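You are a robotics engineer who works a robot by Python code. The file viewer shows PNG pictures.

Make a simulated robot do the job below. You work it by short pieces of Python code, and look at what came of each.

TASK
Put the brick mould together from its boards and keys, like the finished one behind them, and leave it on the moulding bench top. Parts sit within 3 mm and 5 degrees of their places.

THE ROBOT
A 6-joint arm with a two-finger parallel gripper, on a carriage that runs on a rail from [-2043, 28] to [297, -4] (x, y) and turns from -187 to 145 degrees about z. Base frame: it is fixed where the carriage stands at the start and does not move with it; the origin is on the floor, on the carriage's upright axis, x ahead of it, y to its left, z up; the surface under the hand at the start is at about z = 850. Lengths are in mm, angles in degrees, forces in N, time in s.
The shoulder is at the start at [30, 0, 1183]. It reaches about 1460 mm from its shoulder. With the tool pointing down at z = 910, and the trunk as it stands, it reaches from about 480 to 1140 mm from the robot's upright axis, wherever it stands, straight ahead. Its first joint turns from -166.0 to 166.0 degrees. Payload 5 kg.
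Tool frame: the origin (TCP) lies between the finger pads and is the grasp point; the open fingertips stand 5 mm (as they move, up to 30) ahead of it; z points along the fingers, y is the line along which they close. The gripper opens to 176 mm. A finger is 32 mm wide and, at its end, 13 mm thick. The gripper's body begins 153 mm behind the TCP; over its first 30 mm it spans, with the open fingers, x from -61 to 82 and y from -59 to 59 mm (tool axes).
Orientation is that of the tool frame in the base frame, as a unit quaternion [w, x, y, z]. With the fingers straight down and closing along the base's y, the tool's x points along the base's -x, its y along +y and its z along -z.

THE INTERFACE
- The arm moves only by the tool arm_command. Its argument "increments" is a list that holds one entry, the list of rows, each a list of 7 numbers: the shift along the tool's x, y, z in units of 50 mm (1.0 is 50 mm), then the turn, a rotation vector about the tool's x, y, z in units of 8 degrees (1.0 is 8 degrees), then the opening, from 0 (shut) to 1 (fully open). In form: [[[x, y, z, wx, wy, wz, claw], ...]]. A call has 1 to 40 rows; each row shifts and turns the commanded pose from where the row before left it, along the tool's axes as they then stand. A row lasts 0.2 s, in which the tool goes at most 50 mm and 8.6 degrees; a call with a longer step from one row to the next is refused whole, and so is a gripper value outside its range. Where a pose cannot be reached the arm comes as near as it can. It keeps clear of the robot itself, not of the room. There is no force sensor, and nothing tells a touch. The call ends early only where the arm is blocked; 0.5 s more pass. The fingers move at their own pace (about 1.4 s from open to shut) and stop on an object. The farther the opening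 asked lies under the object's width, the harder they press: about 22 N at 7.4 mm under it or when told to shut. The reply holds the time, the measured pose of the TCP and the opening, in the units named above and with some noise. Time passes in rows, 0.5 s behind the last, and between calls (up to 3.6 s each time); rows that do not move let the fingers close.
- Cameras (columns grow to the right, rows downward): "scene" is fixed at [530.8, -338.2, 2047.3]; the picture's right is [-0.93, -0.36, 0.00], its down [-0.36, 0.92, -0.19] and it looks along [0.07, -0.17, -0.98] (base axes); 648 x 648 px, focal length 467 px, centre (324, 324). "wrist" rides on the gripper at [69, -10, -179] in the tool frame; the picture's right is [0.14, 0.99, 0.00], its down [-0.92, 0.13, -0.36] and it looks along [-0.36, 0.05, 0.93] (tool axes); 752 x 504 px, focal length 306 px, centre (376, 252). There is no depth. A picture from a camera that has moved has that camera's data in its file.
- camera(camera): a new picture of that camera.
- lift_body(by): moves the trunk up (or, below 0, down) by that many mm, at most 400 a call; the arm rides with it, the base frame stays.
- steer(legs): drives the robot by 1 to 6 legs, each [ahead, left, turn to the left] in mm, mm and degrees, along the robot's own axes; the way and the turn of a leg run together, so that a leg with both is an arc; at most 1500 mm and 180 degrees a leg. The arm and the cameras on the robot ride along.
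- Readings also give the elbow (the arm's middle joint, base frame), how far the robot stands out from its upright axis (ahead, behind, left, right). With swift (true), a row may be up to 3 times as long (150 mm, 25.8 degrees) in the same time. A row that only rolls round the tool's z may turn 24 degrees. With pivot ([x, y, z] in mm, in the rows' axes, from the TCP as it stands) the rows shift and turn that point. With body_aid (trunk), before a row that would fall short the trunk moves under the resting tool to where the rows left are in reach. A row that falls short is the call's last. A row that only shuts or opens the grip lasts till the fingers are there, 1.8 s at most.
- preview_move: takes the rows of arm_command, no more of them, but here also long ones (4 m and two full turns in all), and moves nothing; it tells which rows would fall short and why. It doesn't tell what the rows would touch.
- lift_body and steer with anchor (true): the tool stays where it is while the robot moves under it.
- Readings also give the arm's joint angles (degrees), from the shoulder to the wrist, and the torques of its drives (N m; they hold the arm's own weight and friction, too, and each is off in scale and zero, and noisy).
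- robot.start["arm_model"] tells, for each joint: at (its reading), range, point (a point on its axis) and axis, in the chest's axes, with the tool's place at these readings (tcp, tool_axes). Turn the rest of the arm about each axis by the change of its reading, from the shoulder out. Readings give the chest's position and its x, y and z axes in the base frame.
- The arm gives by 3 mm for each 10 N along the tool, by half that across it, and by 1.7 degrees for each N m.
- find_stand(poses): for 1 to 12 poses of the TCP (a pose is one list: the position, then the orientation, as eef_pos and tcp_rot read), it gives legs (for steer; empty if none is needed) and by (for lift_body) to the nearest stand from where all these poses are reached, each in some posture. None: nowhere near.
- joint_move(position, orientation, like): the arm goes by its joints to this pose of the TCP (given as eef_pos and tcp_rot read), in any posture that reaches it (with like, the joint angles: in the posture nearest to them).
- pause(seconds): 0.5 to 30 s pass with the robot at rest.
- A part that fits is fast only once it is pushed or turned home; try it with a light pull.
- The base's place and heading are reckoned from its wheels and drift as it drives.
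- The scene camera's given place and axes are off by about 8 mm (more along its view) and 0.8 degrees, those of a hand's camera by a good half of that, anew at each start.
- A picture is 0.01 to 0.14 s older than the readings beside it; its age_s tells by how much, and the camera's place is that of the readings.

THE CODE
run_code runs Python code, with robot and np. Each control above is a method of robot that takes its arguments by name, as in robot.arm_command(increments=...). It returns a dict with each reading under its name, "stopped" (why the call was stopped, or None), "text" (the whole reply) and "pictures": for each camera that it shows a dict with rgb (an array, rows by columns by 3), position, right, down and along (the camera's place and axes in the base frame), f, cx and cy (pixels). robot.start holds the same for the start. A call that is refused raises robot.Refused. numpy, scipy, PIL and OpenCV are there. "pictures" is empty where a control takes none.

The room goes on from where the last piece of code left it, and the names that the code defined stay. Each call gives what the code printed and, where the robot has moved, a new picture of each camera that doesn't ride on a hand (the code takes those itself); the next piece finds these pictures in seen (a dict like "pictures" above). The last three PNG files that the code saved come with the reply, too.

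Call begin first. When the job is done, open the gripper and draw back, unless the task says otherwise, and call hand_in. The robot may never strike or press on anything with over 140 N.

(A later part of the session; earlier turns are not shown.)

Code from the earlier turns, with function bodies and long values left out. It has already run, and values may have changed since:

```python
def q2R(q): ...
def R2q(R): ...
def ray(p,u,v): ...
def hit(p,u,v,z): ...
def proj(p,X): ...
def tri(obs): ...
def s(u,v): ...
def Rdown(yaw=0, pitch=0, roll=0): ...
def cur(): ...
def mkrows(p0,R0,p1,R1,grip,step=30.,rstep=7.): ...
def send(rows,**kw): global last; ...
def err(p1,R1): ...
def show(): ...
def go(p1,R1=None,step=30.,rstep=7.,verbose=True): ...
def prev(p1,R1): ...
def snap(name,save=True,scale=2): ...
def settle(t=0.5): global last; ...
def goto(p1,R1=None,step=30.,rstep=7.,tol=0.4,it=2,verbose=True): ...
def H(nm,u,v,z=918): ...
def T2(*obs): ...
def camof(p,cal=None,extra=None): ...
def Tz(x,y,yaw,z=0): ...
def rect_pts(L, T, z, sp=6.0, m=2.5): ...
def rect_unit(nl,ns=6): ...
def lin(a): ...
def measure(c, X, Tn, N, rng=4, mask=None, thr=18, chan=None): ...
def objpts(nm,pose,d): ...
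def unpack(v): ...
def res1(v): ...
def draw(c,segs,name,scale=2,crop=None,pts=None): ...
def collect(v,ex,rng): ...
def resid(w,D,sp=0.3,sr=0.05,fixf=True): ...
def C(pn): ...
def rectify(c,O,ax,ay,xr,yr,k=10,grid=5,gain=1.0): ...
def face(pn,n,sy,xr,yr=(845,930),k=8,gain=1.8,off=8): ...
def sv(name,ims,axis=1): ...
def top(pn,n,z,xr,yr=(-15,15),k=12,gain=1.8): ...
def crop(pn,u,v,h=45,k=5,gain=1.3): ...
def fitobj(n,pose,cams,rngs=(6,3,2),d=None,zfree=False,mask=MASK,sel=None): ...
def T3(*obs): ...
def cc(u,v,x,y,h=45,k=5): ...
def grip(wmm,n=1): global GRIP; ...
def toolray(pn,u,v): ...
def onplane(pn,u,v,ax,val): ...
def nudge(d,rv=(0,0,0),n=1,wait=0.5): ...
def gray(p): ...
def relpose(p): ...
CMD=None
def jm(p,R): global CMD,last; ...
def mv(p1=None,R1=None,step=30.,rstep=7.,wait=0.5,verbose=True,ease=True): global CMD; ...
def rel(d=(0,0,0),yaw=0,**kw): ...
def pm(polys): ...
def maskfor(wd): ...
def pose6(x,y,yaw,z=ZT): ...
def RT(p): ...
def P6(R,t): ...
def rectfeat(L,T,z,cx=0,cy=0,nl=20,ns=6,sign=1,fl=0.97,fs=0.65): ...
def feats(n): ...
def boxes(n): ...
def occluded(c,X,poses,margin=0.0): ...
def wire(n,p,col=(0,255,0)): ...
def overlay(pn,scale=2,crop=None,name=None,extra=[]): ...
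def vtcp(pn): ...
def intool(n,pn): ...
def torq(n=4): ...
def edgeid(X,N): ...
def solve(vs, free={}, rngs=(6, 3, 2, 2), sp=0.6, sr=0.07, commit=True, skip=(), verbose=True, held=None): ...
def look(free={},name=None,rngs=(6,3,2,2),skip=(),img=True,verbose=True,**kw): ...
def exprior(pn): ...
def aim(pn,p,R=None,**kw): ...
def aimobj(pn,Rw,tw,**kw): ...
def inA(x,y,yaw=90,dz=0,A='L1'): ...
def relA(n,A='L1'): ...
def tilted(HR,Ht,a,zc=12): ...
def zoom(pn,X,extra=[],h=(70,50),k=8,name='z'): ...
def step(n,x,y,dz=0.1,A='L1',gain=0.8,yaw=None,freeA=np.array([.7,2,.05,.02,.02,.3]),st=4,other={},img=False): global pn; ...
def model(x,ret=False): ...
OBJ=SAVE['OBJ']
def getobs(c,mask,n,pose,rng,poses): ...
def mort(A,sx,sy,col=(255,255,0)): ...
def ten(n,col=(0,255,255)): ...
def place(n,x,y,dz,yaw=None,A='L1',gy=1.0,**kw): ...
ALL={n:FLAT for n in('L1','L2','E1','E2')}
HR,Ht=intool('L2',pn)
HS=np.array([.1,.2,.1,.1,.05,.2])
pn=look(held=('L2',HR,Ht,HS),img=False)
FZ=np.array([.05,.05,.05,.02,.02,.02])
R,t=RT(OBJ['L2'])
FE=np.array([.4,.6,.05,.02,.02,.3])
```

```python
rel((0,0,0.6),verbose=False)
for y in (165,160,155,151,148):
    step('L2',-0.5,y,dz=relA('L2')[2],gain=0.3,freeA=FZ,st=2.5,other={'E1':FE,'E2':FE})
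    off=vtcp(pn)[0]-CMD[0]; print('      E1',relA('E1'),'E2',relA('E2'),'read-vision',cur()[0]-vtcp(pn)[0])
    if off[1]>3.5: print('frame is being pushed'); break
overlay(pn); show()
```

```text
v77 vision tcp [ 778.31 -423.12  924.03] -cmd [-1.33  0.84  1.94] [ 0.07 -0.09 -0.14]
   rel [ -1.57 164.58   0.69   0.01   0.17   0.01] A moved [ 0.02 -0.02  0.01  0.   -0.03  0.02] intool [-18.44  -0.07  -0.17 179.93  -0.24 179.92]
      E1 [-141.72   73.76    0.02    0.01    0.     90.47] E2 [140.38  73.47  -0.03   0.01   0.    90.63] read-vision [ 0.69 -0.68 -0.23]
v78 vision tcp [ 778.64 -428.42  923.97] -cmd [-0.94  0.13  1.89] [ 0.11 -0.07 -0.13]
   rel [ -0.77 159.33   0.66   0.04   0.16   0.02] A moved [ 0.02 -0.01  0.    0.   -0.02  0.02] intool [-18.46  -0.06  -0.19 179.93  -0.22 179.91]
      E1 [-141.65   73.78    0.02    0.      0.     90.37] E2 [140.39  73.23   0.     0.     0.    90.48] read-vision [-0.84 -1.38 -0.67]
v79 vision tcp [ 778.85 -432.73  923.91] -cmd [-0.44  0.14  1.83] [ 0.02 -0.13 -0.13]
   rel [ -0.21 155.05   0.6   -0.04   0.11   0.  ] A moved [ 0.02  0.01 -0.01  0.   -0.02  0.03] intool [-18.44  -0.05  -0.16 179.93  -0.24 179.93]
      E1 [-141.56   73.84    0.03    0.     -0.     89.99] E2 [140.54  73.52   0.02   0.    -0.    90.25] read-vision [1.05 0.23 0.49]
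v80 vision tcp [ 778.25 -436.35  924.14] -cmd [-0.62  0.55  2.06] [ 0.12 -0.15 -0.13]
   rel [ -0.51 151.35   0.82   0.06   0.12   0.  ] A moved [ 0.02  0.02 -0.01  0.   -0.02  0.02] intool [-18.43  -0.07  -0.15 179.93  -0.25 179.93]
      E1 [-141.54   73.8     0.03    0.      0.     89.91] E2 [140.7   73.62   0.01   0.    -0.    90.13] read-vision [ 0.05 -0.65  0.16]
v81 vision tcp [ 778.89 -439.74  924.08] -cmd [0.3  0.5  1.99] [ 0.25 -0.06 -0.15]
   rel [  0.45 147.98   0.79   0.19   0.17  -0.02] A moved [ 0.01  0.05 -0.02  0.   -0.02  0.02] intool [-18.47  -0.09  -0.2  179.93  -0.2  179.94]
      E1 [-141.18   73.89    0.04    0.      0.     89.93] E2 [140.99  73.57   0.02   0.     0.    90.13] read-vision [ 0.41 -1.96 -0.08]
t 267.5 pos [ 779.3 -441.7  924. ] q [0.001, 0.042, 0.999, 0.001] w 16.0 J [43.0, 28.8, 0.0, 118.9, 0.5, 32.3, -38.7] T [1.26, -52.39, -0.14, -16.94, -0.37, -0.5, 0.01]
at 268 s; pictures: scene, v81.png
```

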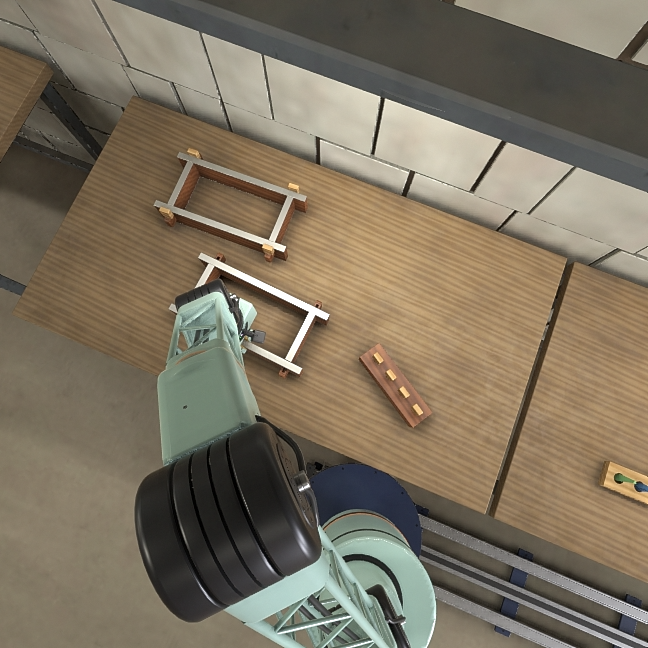

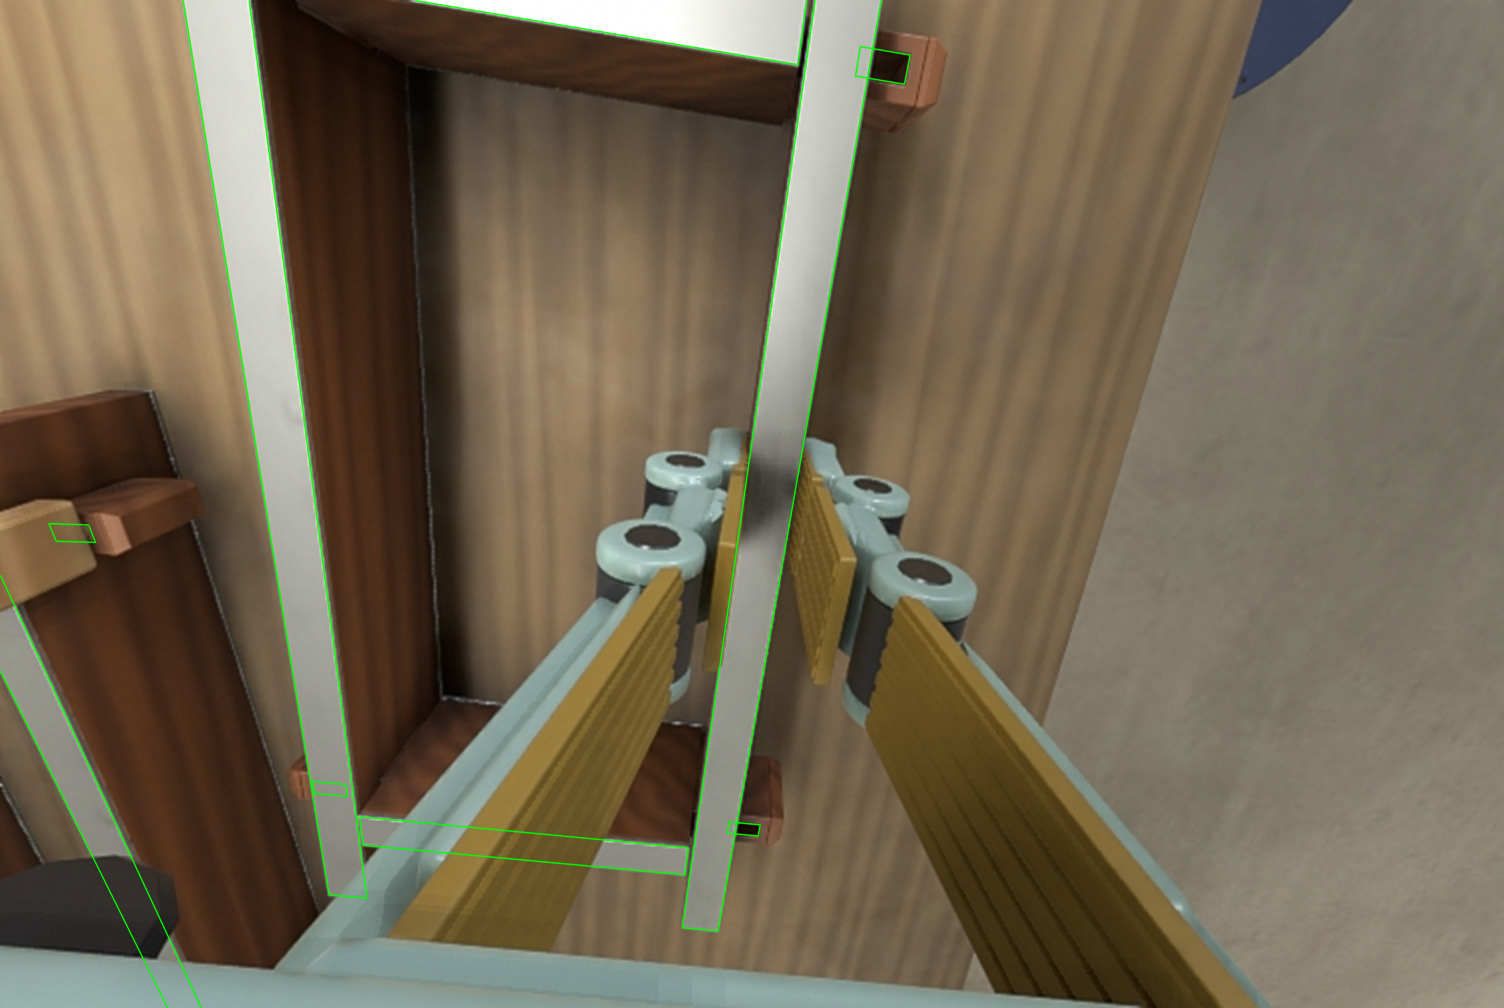

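```python
step('L2',-0.2,146,dz=relA('L2')[2],gain=0.3,freeA=FZ,st=1,other={'E1':FE,'E2':FE})
grip(21); grip(44)
rel((0,0,95),step=15); grip(176)
va=look(ALL,img=False)
for n in('E1','E2','L2'): print(n,relA(n))
cen=(OBJ['L1'][:3]+OBJ['L2'][:3])/2; yw=(OBJ['L1'][5]+OBJ['L2'][5])/2; print(cen,yw)
aim(va,[cen[0],cen[1],950],step=15); pn=look(ALL); print(P6(*intool('L1',pn)),P6(*intool('L2',pn)))
```

```text
v82 vision tcp [ 777.88 -441.35  923.68] -cmd [-0.35  0.84  1.6 ] [ 0.04 -0.14 -0.14]
   rel [ -0.46 146.36   0.36  -0.02   0.1   -0.01] A moved [ 0.01  0.05  0.    0.   -0.03  0.02] intool [-18.44  -0.01  -0.16 179.93  -0.22 179.94]
mv [ 778.23 -442.19 1017.09] read-cmd [-1.43  0.09  1.51] [ 0.11 -0.23 -0.18] w 43.6
pts/med px {'L1': (93, 0.11), 'L2': (126, 0.07), 'E1': (73, 0.19), 'E2': (71, 0.1), 'M1': (64, 0.08), 'M3': (33, 0.08), 'M4': (13, 0.14)}
   L1 [ 784.73 -589.03  923.53    0.     -0.     -4.85] d [ 0.32 -0.21  0.01 -0.    0.01 -0.03] sd [0.3  0.21 0.05 0.02 0.02 0.03]
   L2 [ 796.67 -442.27  923.53    0.      0.     -4.87] d [ 0.42  0.66 -0.36  0.02 -0.08 -0.05] sd [0.37 0.24 0.05 0.02 0.02 0.03]
   E1 [ 649.99 -504.05  923.53    0.      0.     85.25] d [-0.13 -0.09 -0.    0.    0.01  0.  ] sd [0.19 0.23 0.05 0.02 0.02 0.05]
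   E2 [ 931.01 -528.45  923.53   -0.     -0.     85.39] d [ 0.04 -0.5  -0.   -0.   -0.   -0.18] sd [0.23 0.24 0.05 0.02 0.02 0.07]
v83 vision tcp [ 777.05 -442.08 1019.28] -cmd [-1.17  0.11  2.2 ] [ 0.2  -0.14 -0.19]
E1 [-141.45   73.29    0.01    0.      0.     90.1 ]
E2 [140.63  72.74  -0.01   0.     0.    90.24]
L2 [ -0.52 147.24   0.    -0.     0.    -0.02]
[ 790.7  -515.65  923.53] -4.86030492287534
mv [ 791.87 -515.76  947.8 ] read-cmd [-0.77  0.16  0.1 ] [-0.01 -0.23 -0.07] w 175.7
pts/med px {'L1': (107, 0.12), 'L2': (111, 0.13), 'E1': (26, 0.13), 'E2': (71, 0.12), 'M1': (66, 0.07), 'M3': (14, 0.1)}
   L1 [ 784.78 -588.86  923.53    0.     -0.     -4.79] d [ 0.05  0.17  0.   -0.    0.    0.06] sd [0.34 0.21 0.05 0.02 0.02 0.03]
   L2 [ 796.11 -442.32  923.53    0.      0.01   -4.71] d [-0.55 -0.04  0.    0.    0.01  0.16] sd [0.4  0.34 0.05 0.02 0.02 0.06]
   E1 [ 649.75 -504.24  923.53    0.     -0.     85.25] d [-0.24 -0.19 -0.    0.   -0.    0.01] sd [0.22 0.41 0.05 0.02 0.02 0.07]
   E2 [ 930.71 -527.73  923.52   -0.      0.     85.49] d [-0.3   0.72 -0.01  0.    0.    0.1 ] sd [0.25 0.26 0.05 0.02 0.02 0.08]
v84 vision tcp [ 789.86 -514.81  947.88] -cmd [-2.02  0.95  0.08] [ 0.05 -0.24 -0.06]
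[ -1.04 -74.25  24.27 179.93  -0.24 179.99] [ -0.06  72.74  24.43 179.94  -0.25 179.91]
at 278 s; pictures: scene, v84.png
```

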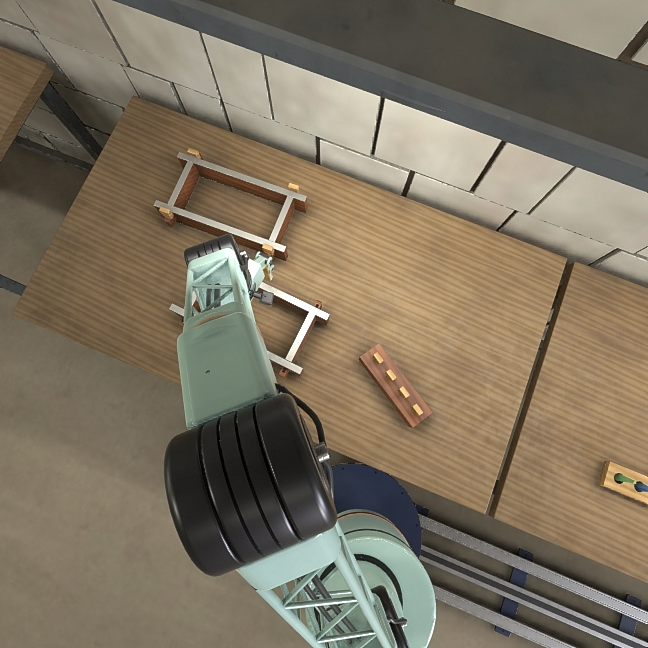

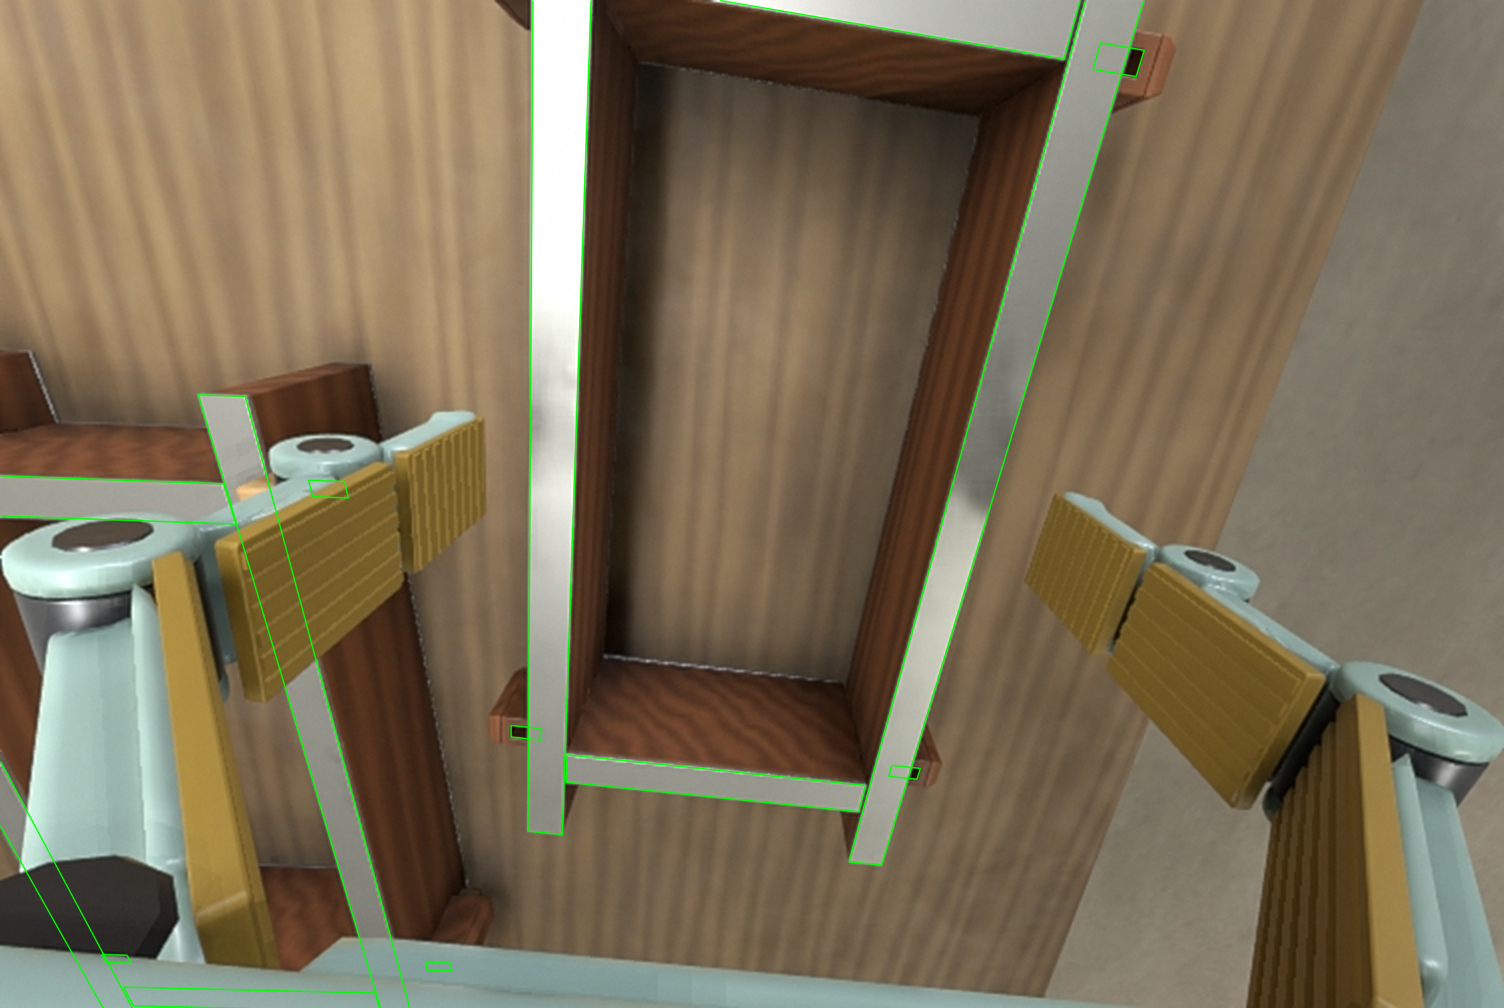

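```python
print([onplane('v84',u,v_,0,19) for u,v_ in [(2,570),(270,455),(432,416)]])
tp,tR=vtcp(pn); R,t=RT(OBJ['M3']); print('model tenon tip in tool',tR.T@(R@[106,0,-18]+t-tp))
rel((0.5,-0.8,-18),step=8); pn=look(img=False,verbose=False); print(P6(*intool('L1',pn))[:3],P6(*intool('L2',pn))[:3])
rel((0,0,-42),step=6); pn=look(verbose=False); print(P6(*intool('L1',pn))[:3],P6(*intool('L2',pn))[:3])
```

```text
[array([  19.  , -104.93, -107.4 ]), array([  19.  , -107.18,  -56.95]), array([ 19.  , -94.66, -14.51])]
model tenon tip in tool [ -31.34 -146.37   42.32]
mv [ 792.37 -516.56  929.8 ] read-cmd [ 0.73 -0.04  0.2 ] [-0.01 -0.23 -0.07] w 175.7
v85 vision tcp [ 791.38 -515.58  931.13] -cmd [-1.    0.98  1.33] [ 0.04 -0.24 -0.07]
[  0.45 -73.59   7.53] [ 1.46 73.4   7.67]
mv [ 792.37 -516.56  887.8 ] read-cmd [-0.07 -0.64  2.2 ] [-0.01 -0.23 -0.07] w 175.7
v86 vision tcp [ 792.16 -517.01  889.66] -cmd [-0.22 -0.45  1.86] [ 0.04 -0.21 -0.06]
[  1.21 -72.19 -33.94] [  2.2   74.8  -33.81]
at 282 s; pictures: scene, v86.png
```

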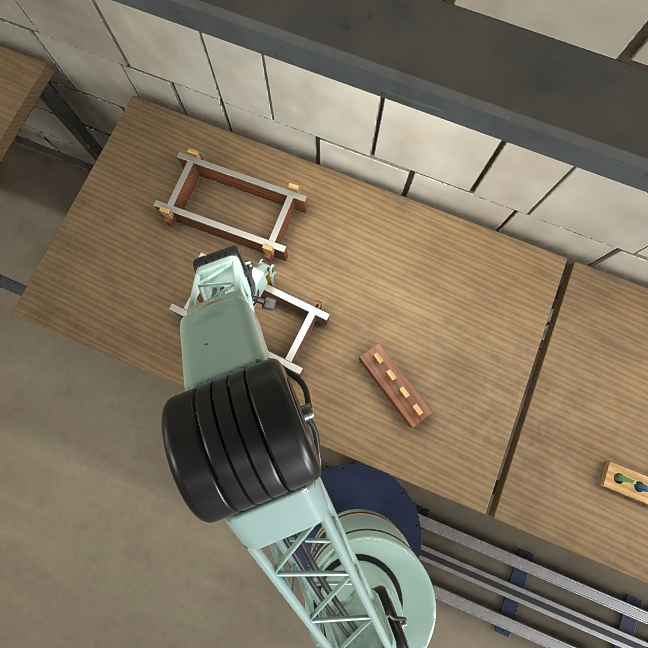

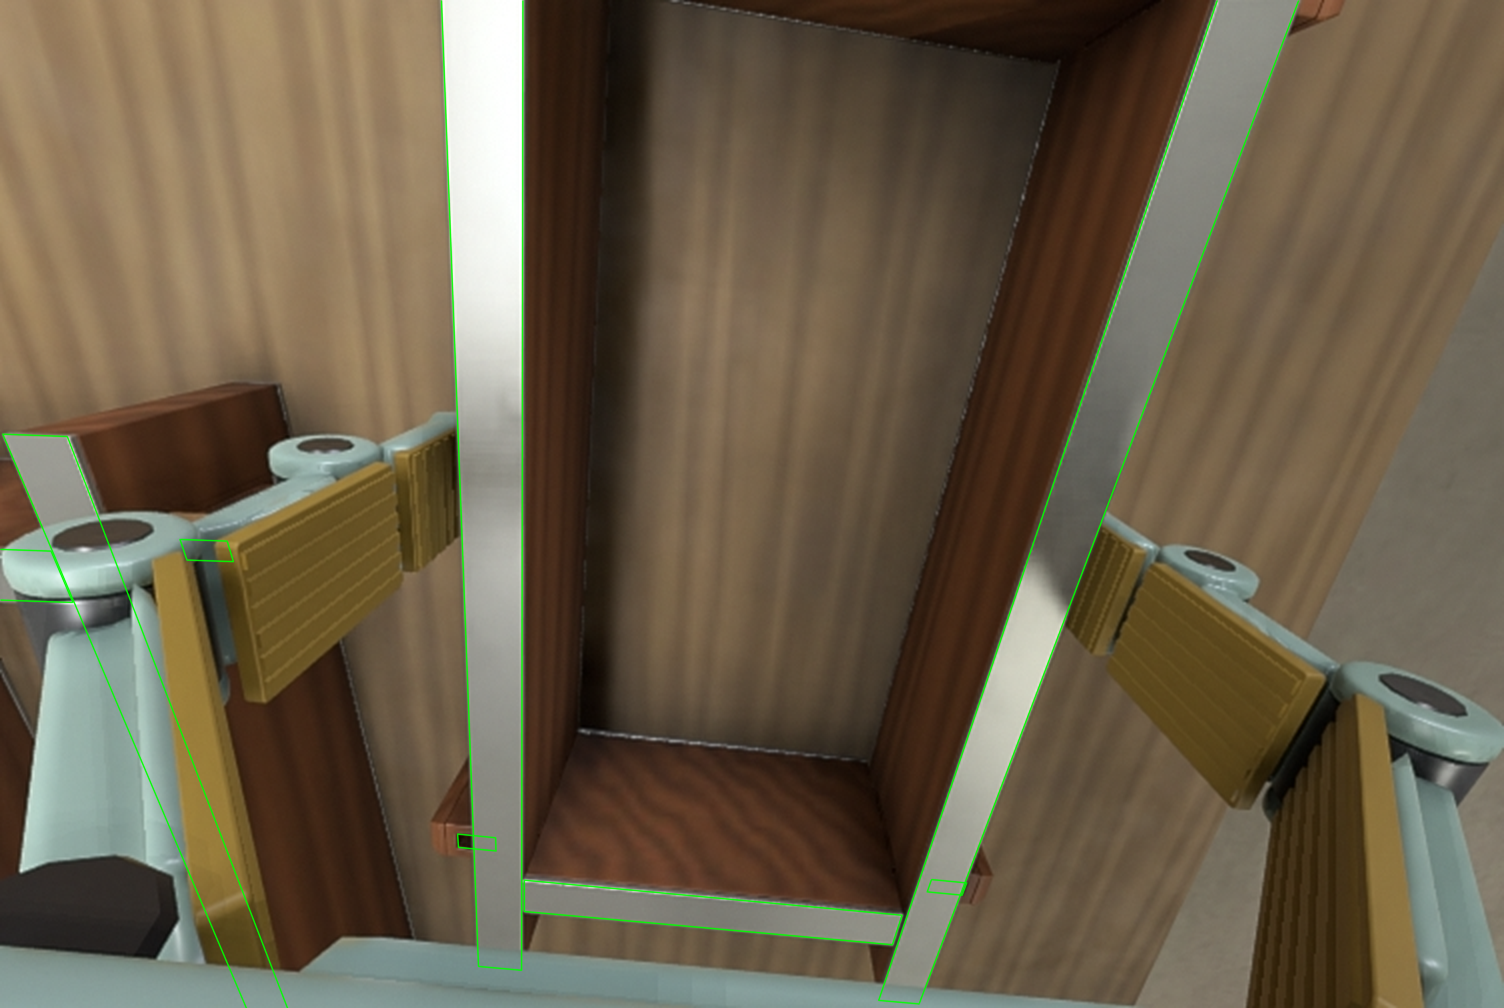

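```python
rel((0,0.8,0))
grip(166); show(); grip(160); show(); grip(153); settle(1.5); show()
pn=look(ALL,img=False); print(relA('L2'))
grip(166); grip(176)
rel((0,0,60),step=8); rel((0,0,70),step=20)
va=look(ALL,img=False,verbose=False)
mv([800,-440,1010],Rdown(-94.8)); vb=look(ALL,img=False,verbose=False)
solve([va,vb],ALL)
for n in('E1','E2','L2'): print(n,relA(n))
overlay(va); overlay(vb);
```

```text
mv [ 792.37 -515.76  887.8 ] read-cmd [-0.97 -0.74  1.7 ] [-0.01 -0.23 -0.07] w 175.7
t 284.0 pos [ 791.4 -516.5  889.5] q [0.002, 0.042, 0.999, 0.0] w 165.6 J [46.7, 34.8, 0.0, 111.9, 0.3, 33.2, -42.3] T [0.14, -59.51, -0.54, -16.89, -0.1, 0.57, -0.11]
t 285.1 pos [ 791.4 -516.3  889.7] q [0.002, 0.042, 0.999, 0.001] w 161.4 J [46.8, 34.8, 0.0, 111.9, 0.5, 33.3, -42.4] T [1.82, -59.61, 0.15, -17.11, -0.35, 0.64, -0.12]
t 292.6 pos [ 792.1 -515.6  887.3] q [0.0, 0.039, 0.999, -0.002] w 161.4 J [46.6, 34.8, 0.0, 112.1, -0.1, 32.8, -42.2] T [1.34, -62.67, -1.07, -17.18, -0.01, -0.14, -0.48]
pts/med px {'L1': (80, 0.13), 'L2': (88, 0.2), 'E2': (63, 0.09), 'M1': (10, 0.03)}
   L1 [ 785.33 -588.02  923.52    0.     -0.01   -4.38] d [ 0.55  0.85 -0.01  0.   -0.01  0.4 ] sd [4.98 0.46 0.05 0.02 0.02 0.08]
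   L2 [ 795.54 -442.47  923.54    0.      0.01   -4.44] d [-0.57 -0.15  0.    0.    0.    0.27] sd [4.98 0.56 0.05 0.02 0.02 0.08]
   E1 [ 649.75 -504.24  923.53   -0.      0.     85.25] d [ 0.  0. -0. -0.  0.  0.] sd [5.   5.   0.05 0.02 0.02 3.  ]
   E2 [ 930.42 -526.42  923.53    0.     -0.     85.68] d [-0.29  1.31  0.01  0.   -0.    0.18] sd [0.38 0.38 0.05 0.02 0.02 0.13]
v87 vision tcp [ 791.78 -515.5   887.68] -cmd [-0.59  0.26 -0.12] [-0.34 -0.03  0.32]
[ -0.94 145.9    0.01   0.     0.02  -0.06]
mv [ 792.37 -515.76  947.8 ] read-cmd [ 1.73 -1.24  1.  ] [-0.23  0.01  0.27] w 176.1
mv [ 792.37 -515.76 1017.8 ] read-cmd [ 0.13 -0.64  1.7 ] [-0.11  0.    0.16] w 176.1
v88 vision tcp [ 792.38 -517.03 1020.04] -cmd [ 0.01 -1.26  2.24] [-0.24 -0.09  0.3 ]
mv [ 800. -440. 1010.] read-cmd [1.  0.4 2. ] [-0.24  0.09  0.18] w 176.1
v89 vision tcp [ 799.19 -438.42 1011.74] -cmd [-0.81  1.58  1.74] [-0.35  0.06  0.09]
pts/med px {'L1': (242, 0.11), 'L2': (240, 0.09), 'E1': (108, 0.2), 'E2': (122, 0.1), 'M1': (186, 0.11), 'M2': (31, 0.1), 'M3': (74, 0.1), 'M4': (83, 0.17)}
   L1 [ 784.73 -588.46  923.53    0.     -0.     -4.42] d [-0.01 -0.14 -0.   -0.   -0.    0.02] sd [0.15 0.16 0.05 0.02 0.02 0.02]
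   L2 [ 795.57 -443.01  923.53    0.     -0.     -4.41] d [-0.11 -0.31 -0.    0.   -0.    0.03] sd [0.16 0.18 0.05 0.02 0.02 0.02]
   E1 [ 649.89 -504.46  923.54   -0.      0.     85.55] d [-0.01 -0.32  0.02 -0.    0.    0.12] sd [0.12 0.17 0.05 0.02 0.02 0.03]
   E2 [ 930.6  -526.91  923.52   -0.     -0.     85.61] d [-0.15 -0.2  -0.01 -0.   -0.   -0.06] sd [0.14 0.17 0.05 0.02 0.02 0.05]
E1 [-140.91   73.36    0.01    0.      0.     89.97]
E2 [140.69  72.6   -0.02   0.    -0.    90.02]
L2 [ -0.4  145.85  -0.     0.    -0.     0.01]
at 304 s; pictures: scene, v88.png, v89.png
```

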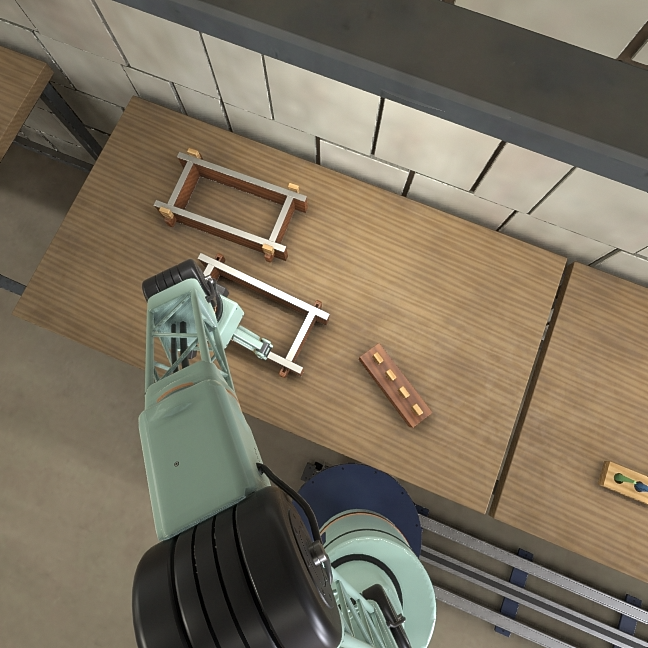

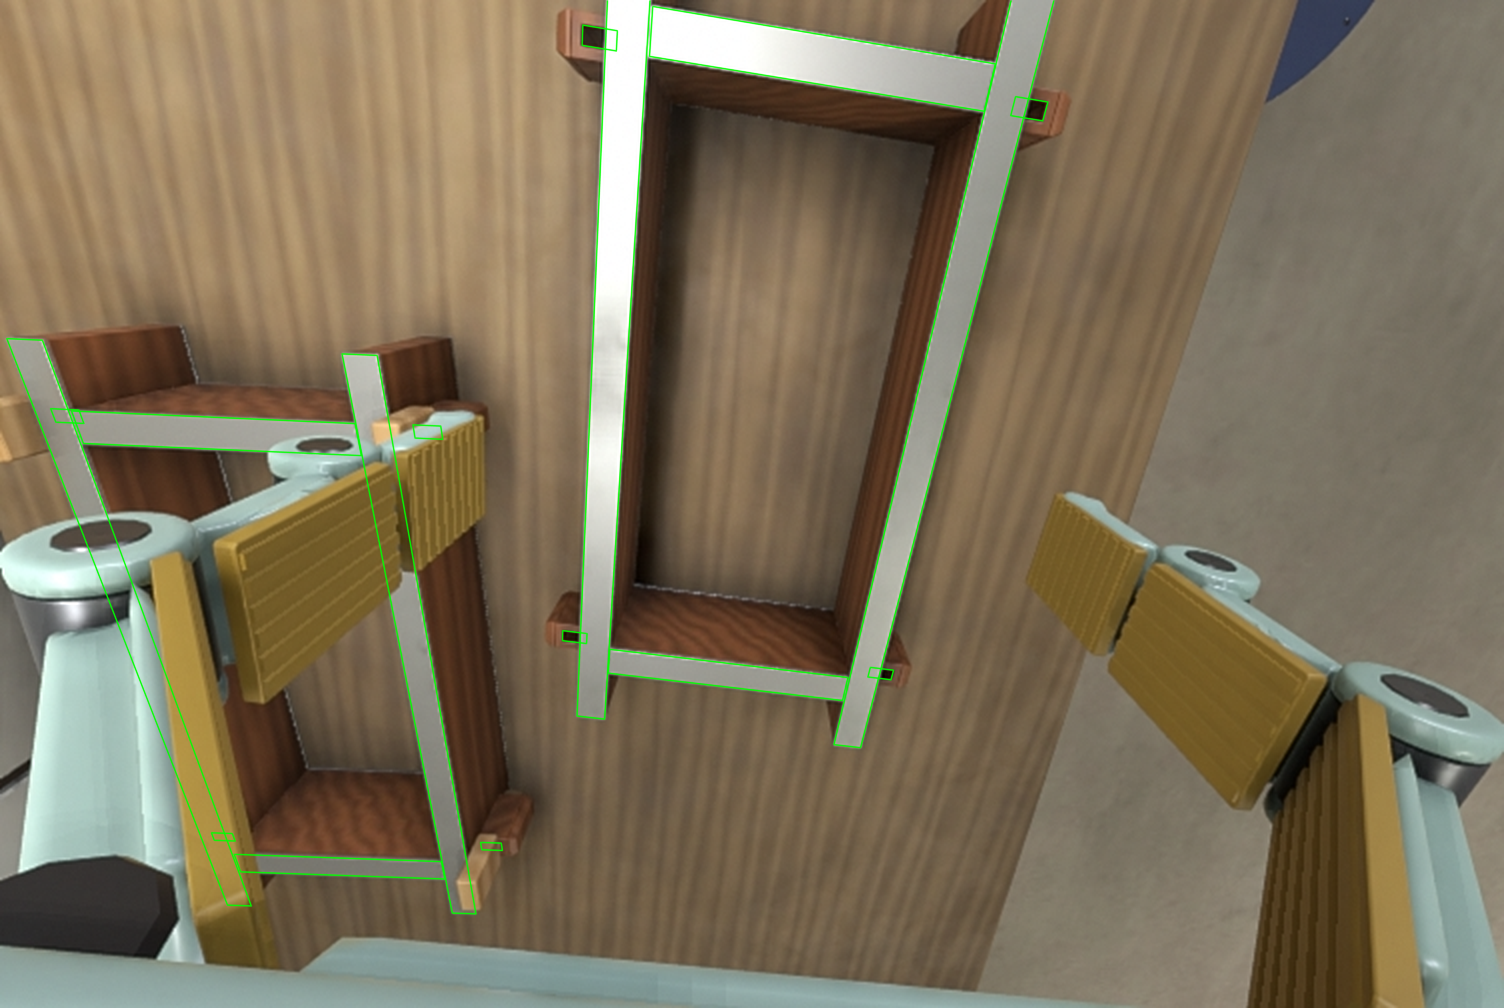

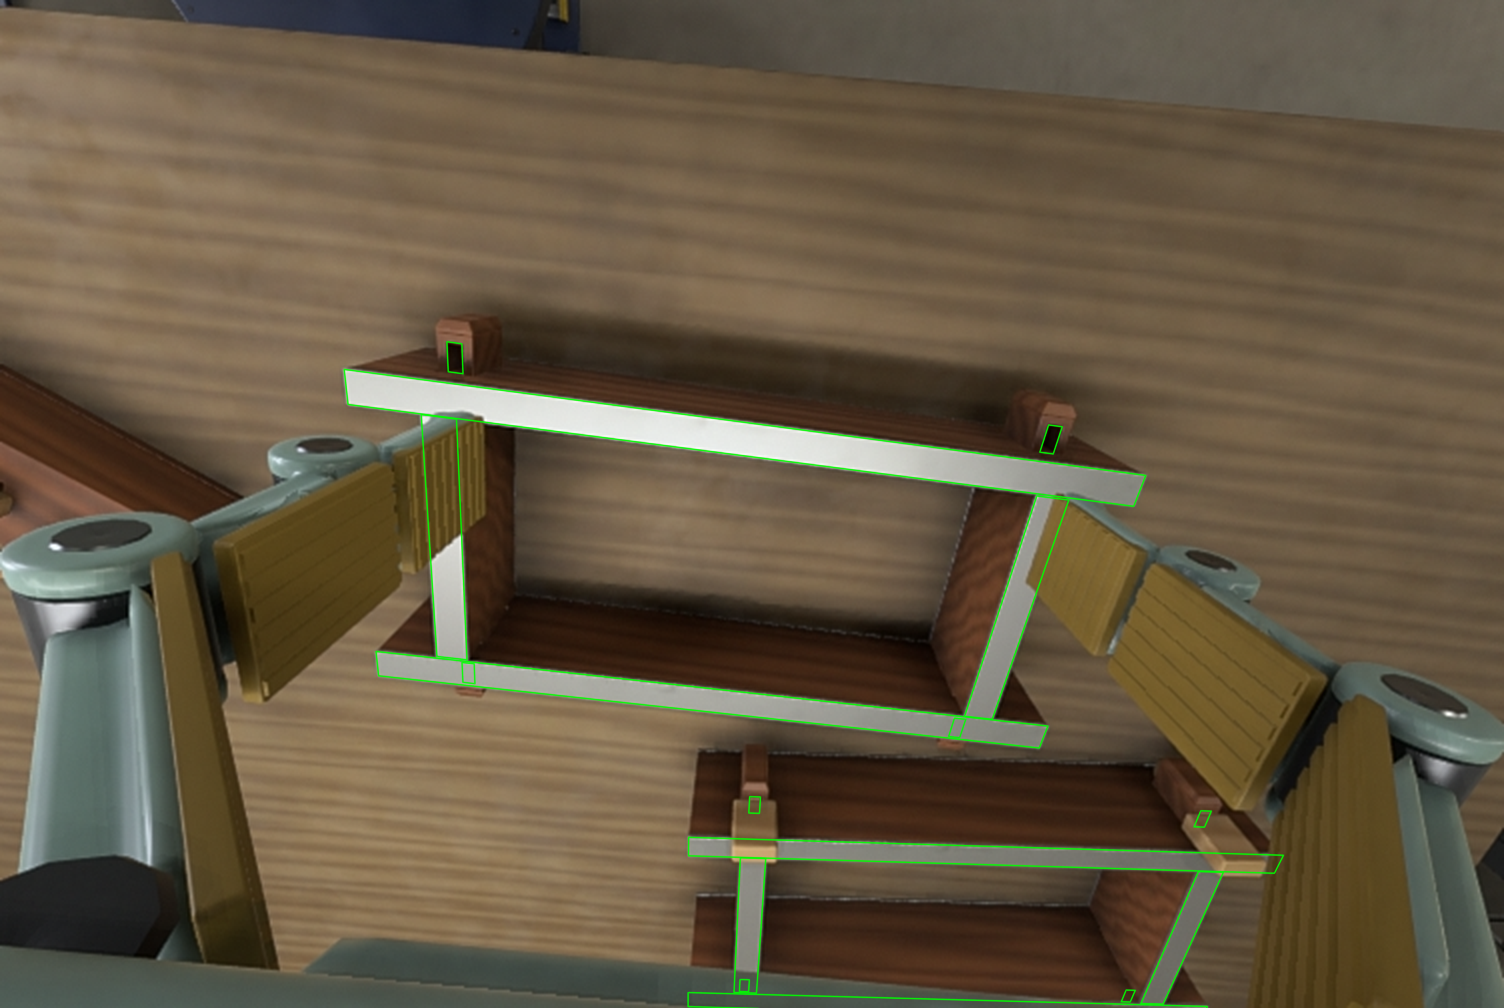

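```python
grip(36)
KP=[(457.24,-523.59),(414.76,-496.98),(371.8,-470.38),(329.64,-443.39)]
KY=np.degrees(np.arctan2(KP[0][1]-KP[3][1],KP[0][0]-KP[3][0])); print(KY)
for i,kp in enumerate(KP): OBJ[f'K{i+1}']=np.array([kp[0],kp[1],935.8,0,0,KY])
KS=('K1','K2','K3','K4')
mv([520,-500,1020],Rdown(KY-90)); ka=look(img=False,skip=KS)
mv([KP[0][0]+15,KP[0][1]+24,985],step=15); kb=look(img=False,skip=KS)
mv([KP[1][0],KP[1][1],985],step=15); kc=look(img=False,skip=KS)
overlay(kb)
zoom(kb,OBJ['K1'][:3]+[-15,10,-12],h=(85,42),name='z1');zoom(kc,OBJ['K2'][:3]+[0,0,-12],h=(90,42),name='z2')
```

```text
-32.15045590850456
mv [ 520. -500. 1020.] read-cmd [-1.2  1.6  1.6] [0.26 0.01 0.05] w 35.4
pts/med px {'L1': (80, 0.12), 'L2': (61, 0.38), 'E1': (78, 0.19), 'M1': (16, 0.14), 'M2': (19, 0.12), 'M3': (48, 0.2)}
v90 vision tcp [ 517.52 -498.09 1021.61] -cmd [-2.48  1.91  1.61] [0.22 0.07 0.09]
mv [ 472.24 -499.59  985.  ] read-cmd [ 0.56 -2.91  1.5 ] [0.15 0.21 0.15] w 35.4
pts/med px {'L1': (52, 0.13), 'L2': (27, 0.22), 'E1': (69, 0.16)}
v91 vision tcp [ 471.71 -500.8   986.7 ] -cmd [-0.53 -1.21  1.7 ] [0.1  0.15 0.03]
mv [ 414.76 -496.98  985.  ] read-cmd [ 3.14 -2.02 -0.4 ] [-0.   -0.    0.05] w 35.4
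pts/med px {'L1': (32, 0.14), 'L2': (6, 0.13), 'E1': (55, 0.21)}
v92 vision tcp [ 415.83 -499.    985.12] -cmd [ 1.07 -2.02  0.12] [-0.02  0.09 -0.01]
at 312 s; pictures: scene, v91.png, z1.png, z2.png
```

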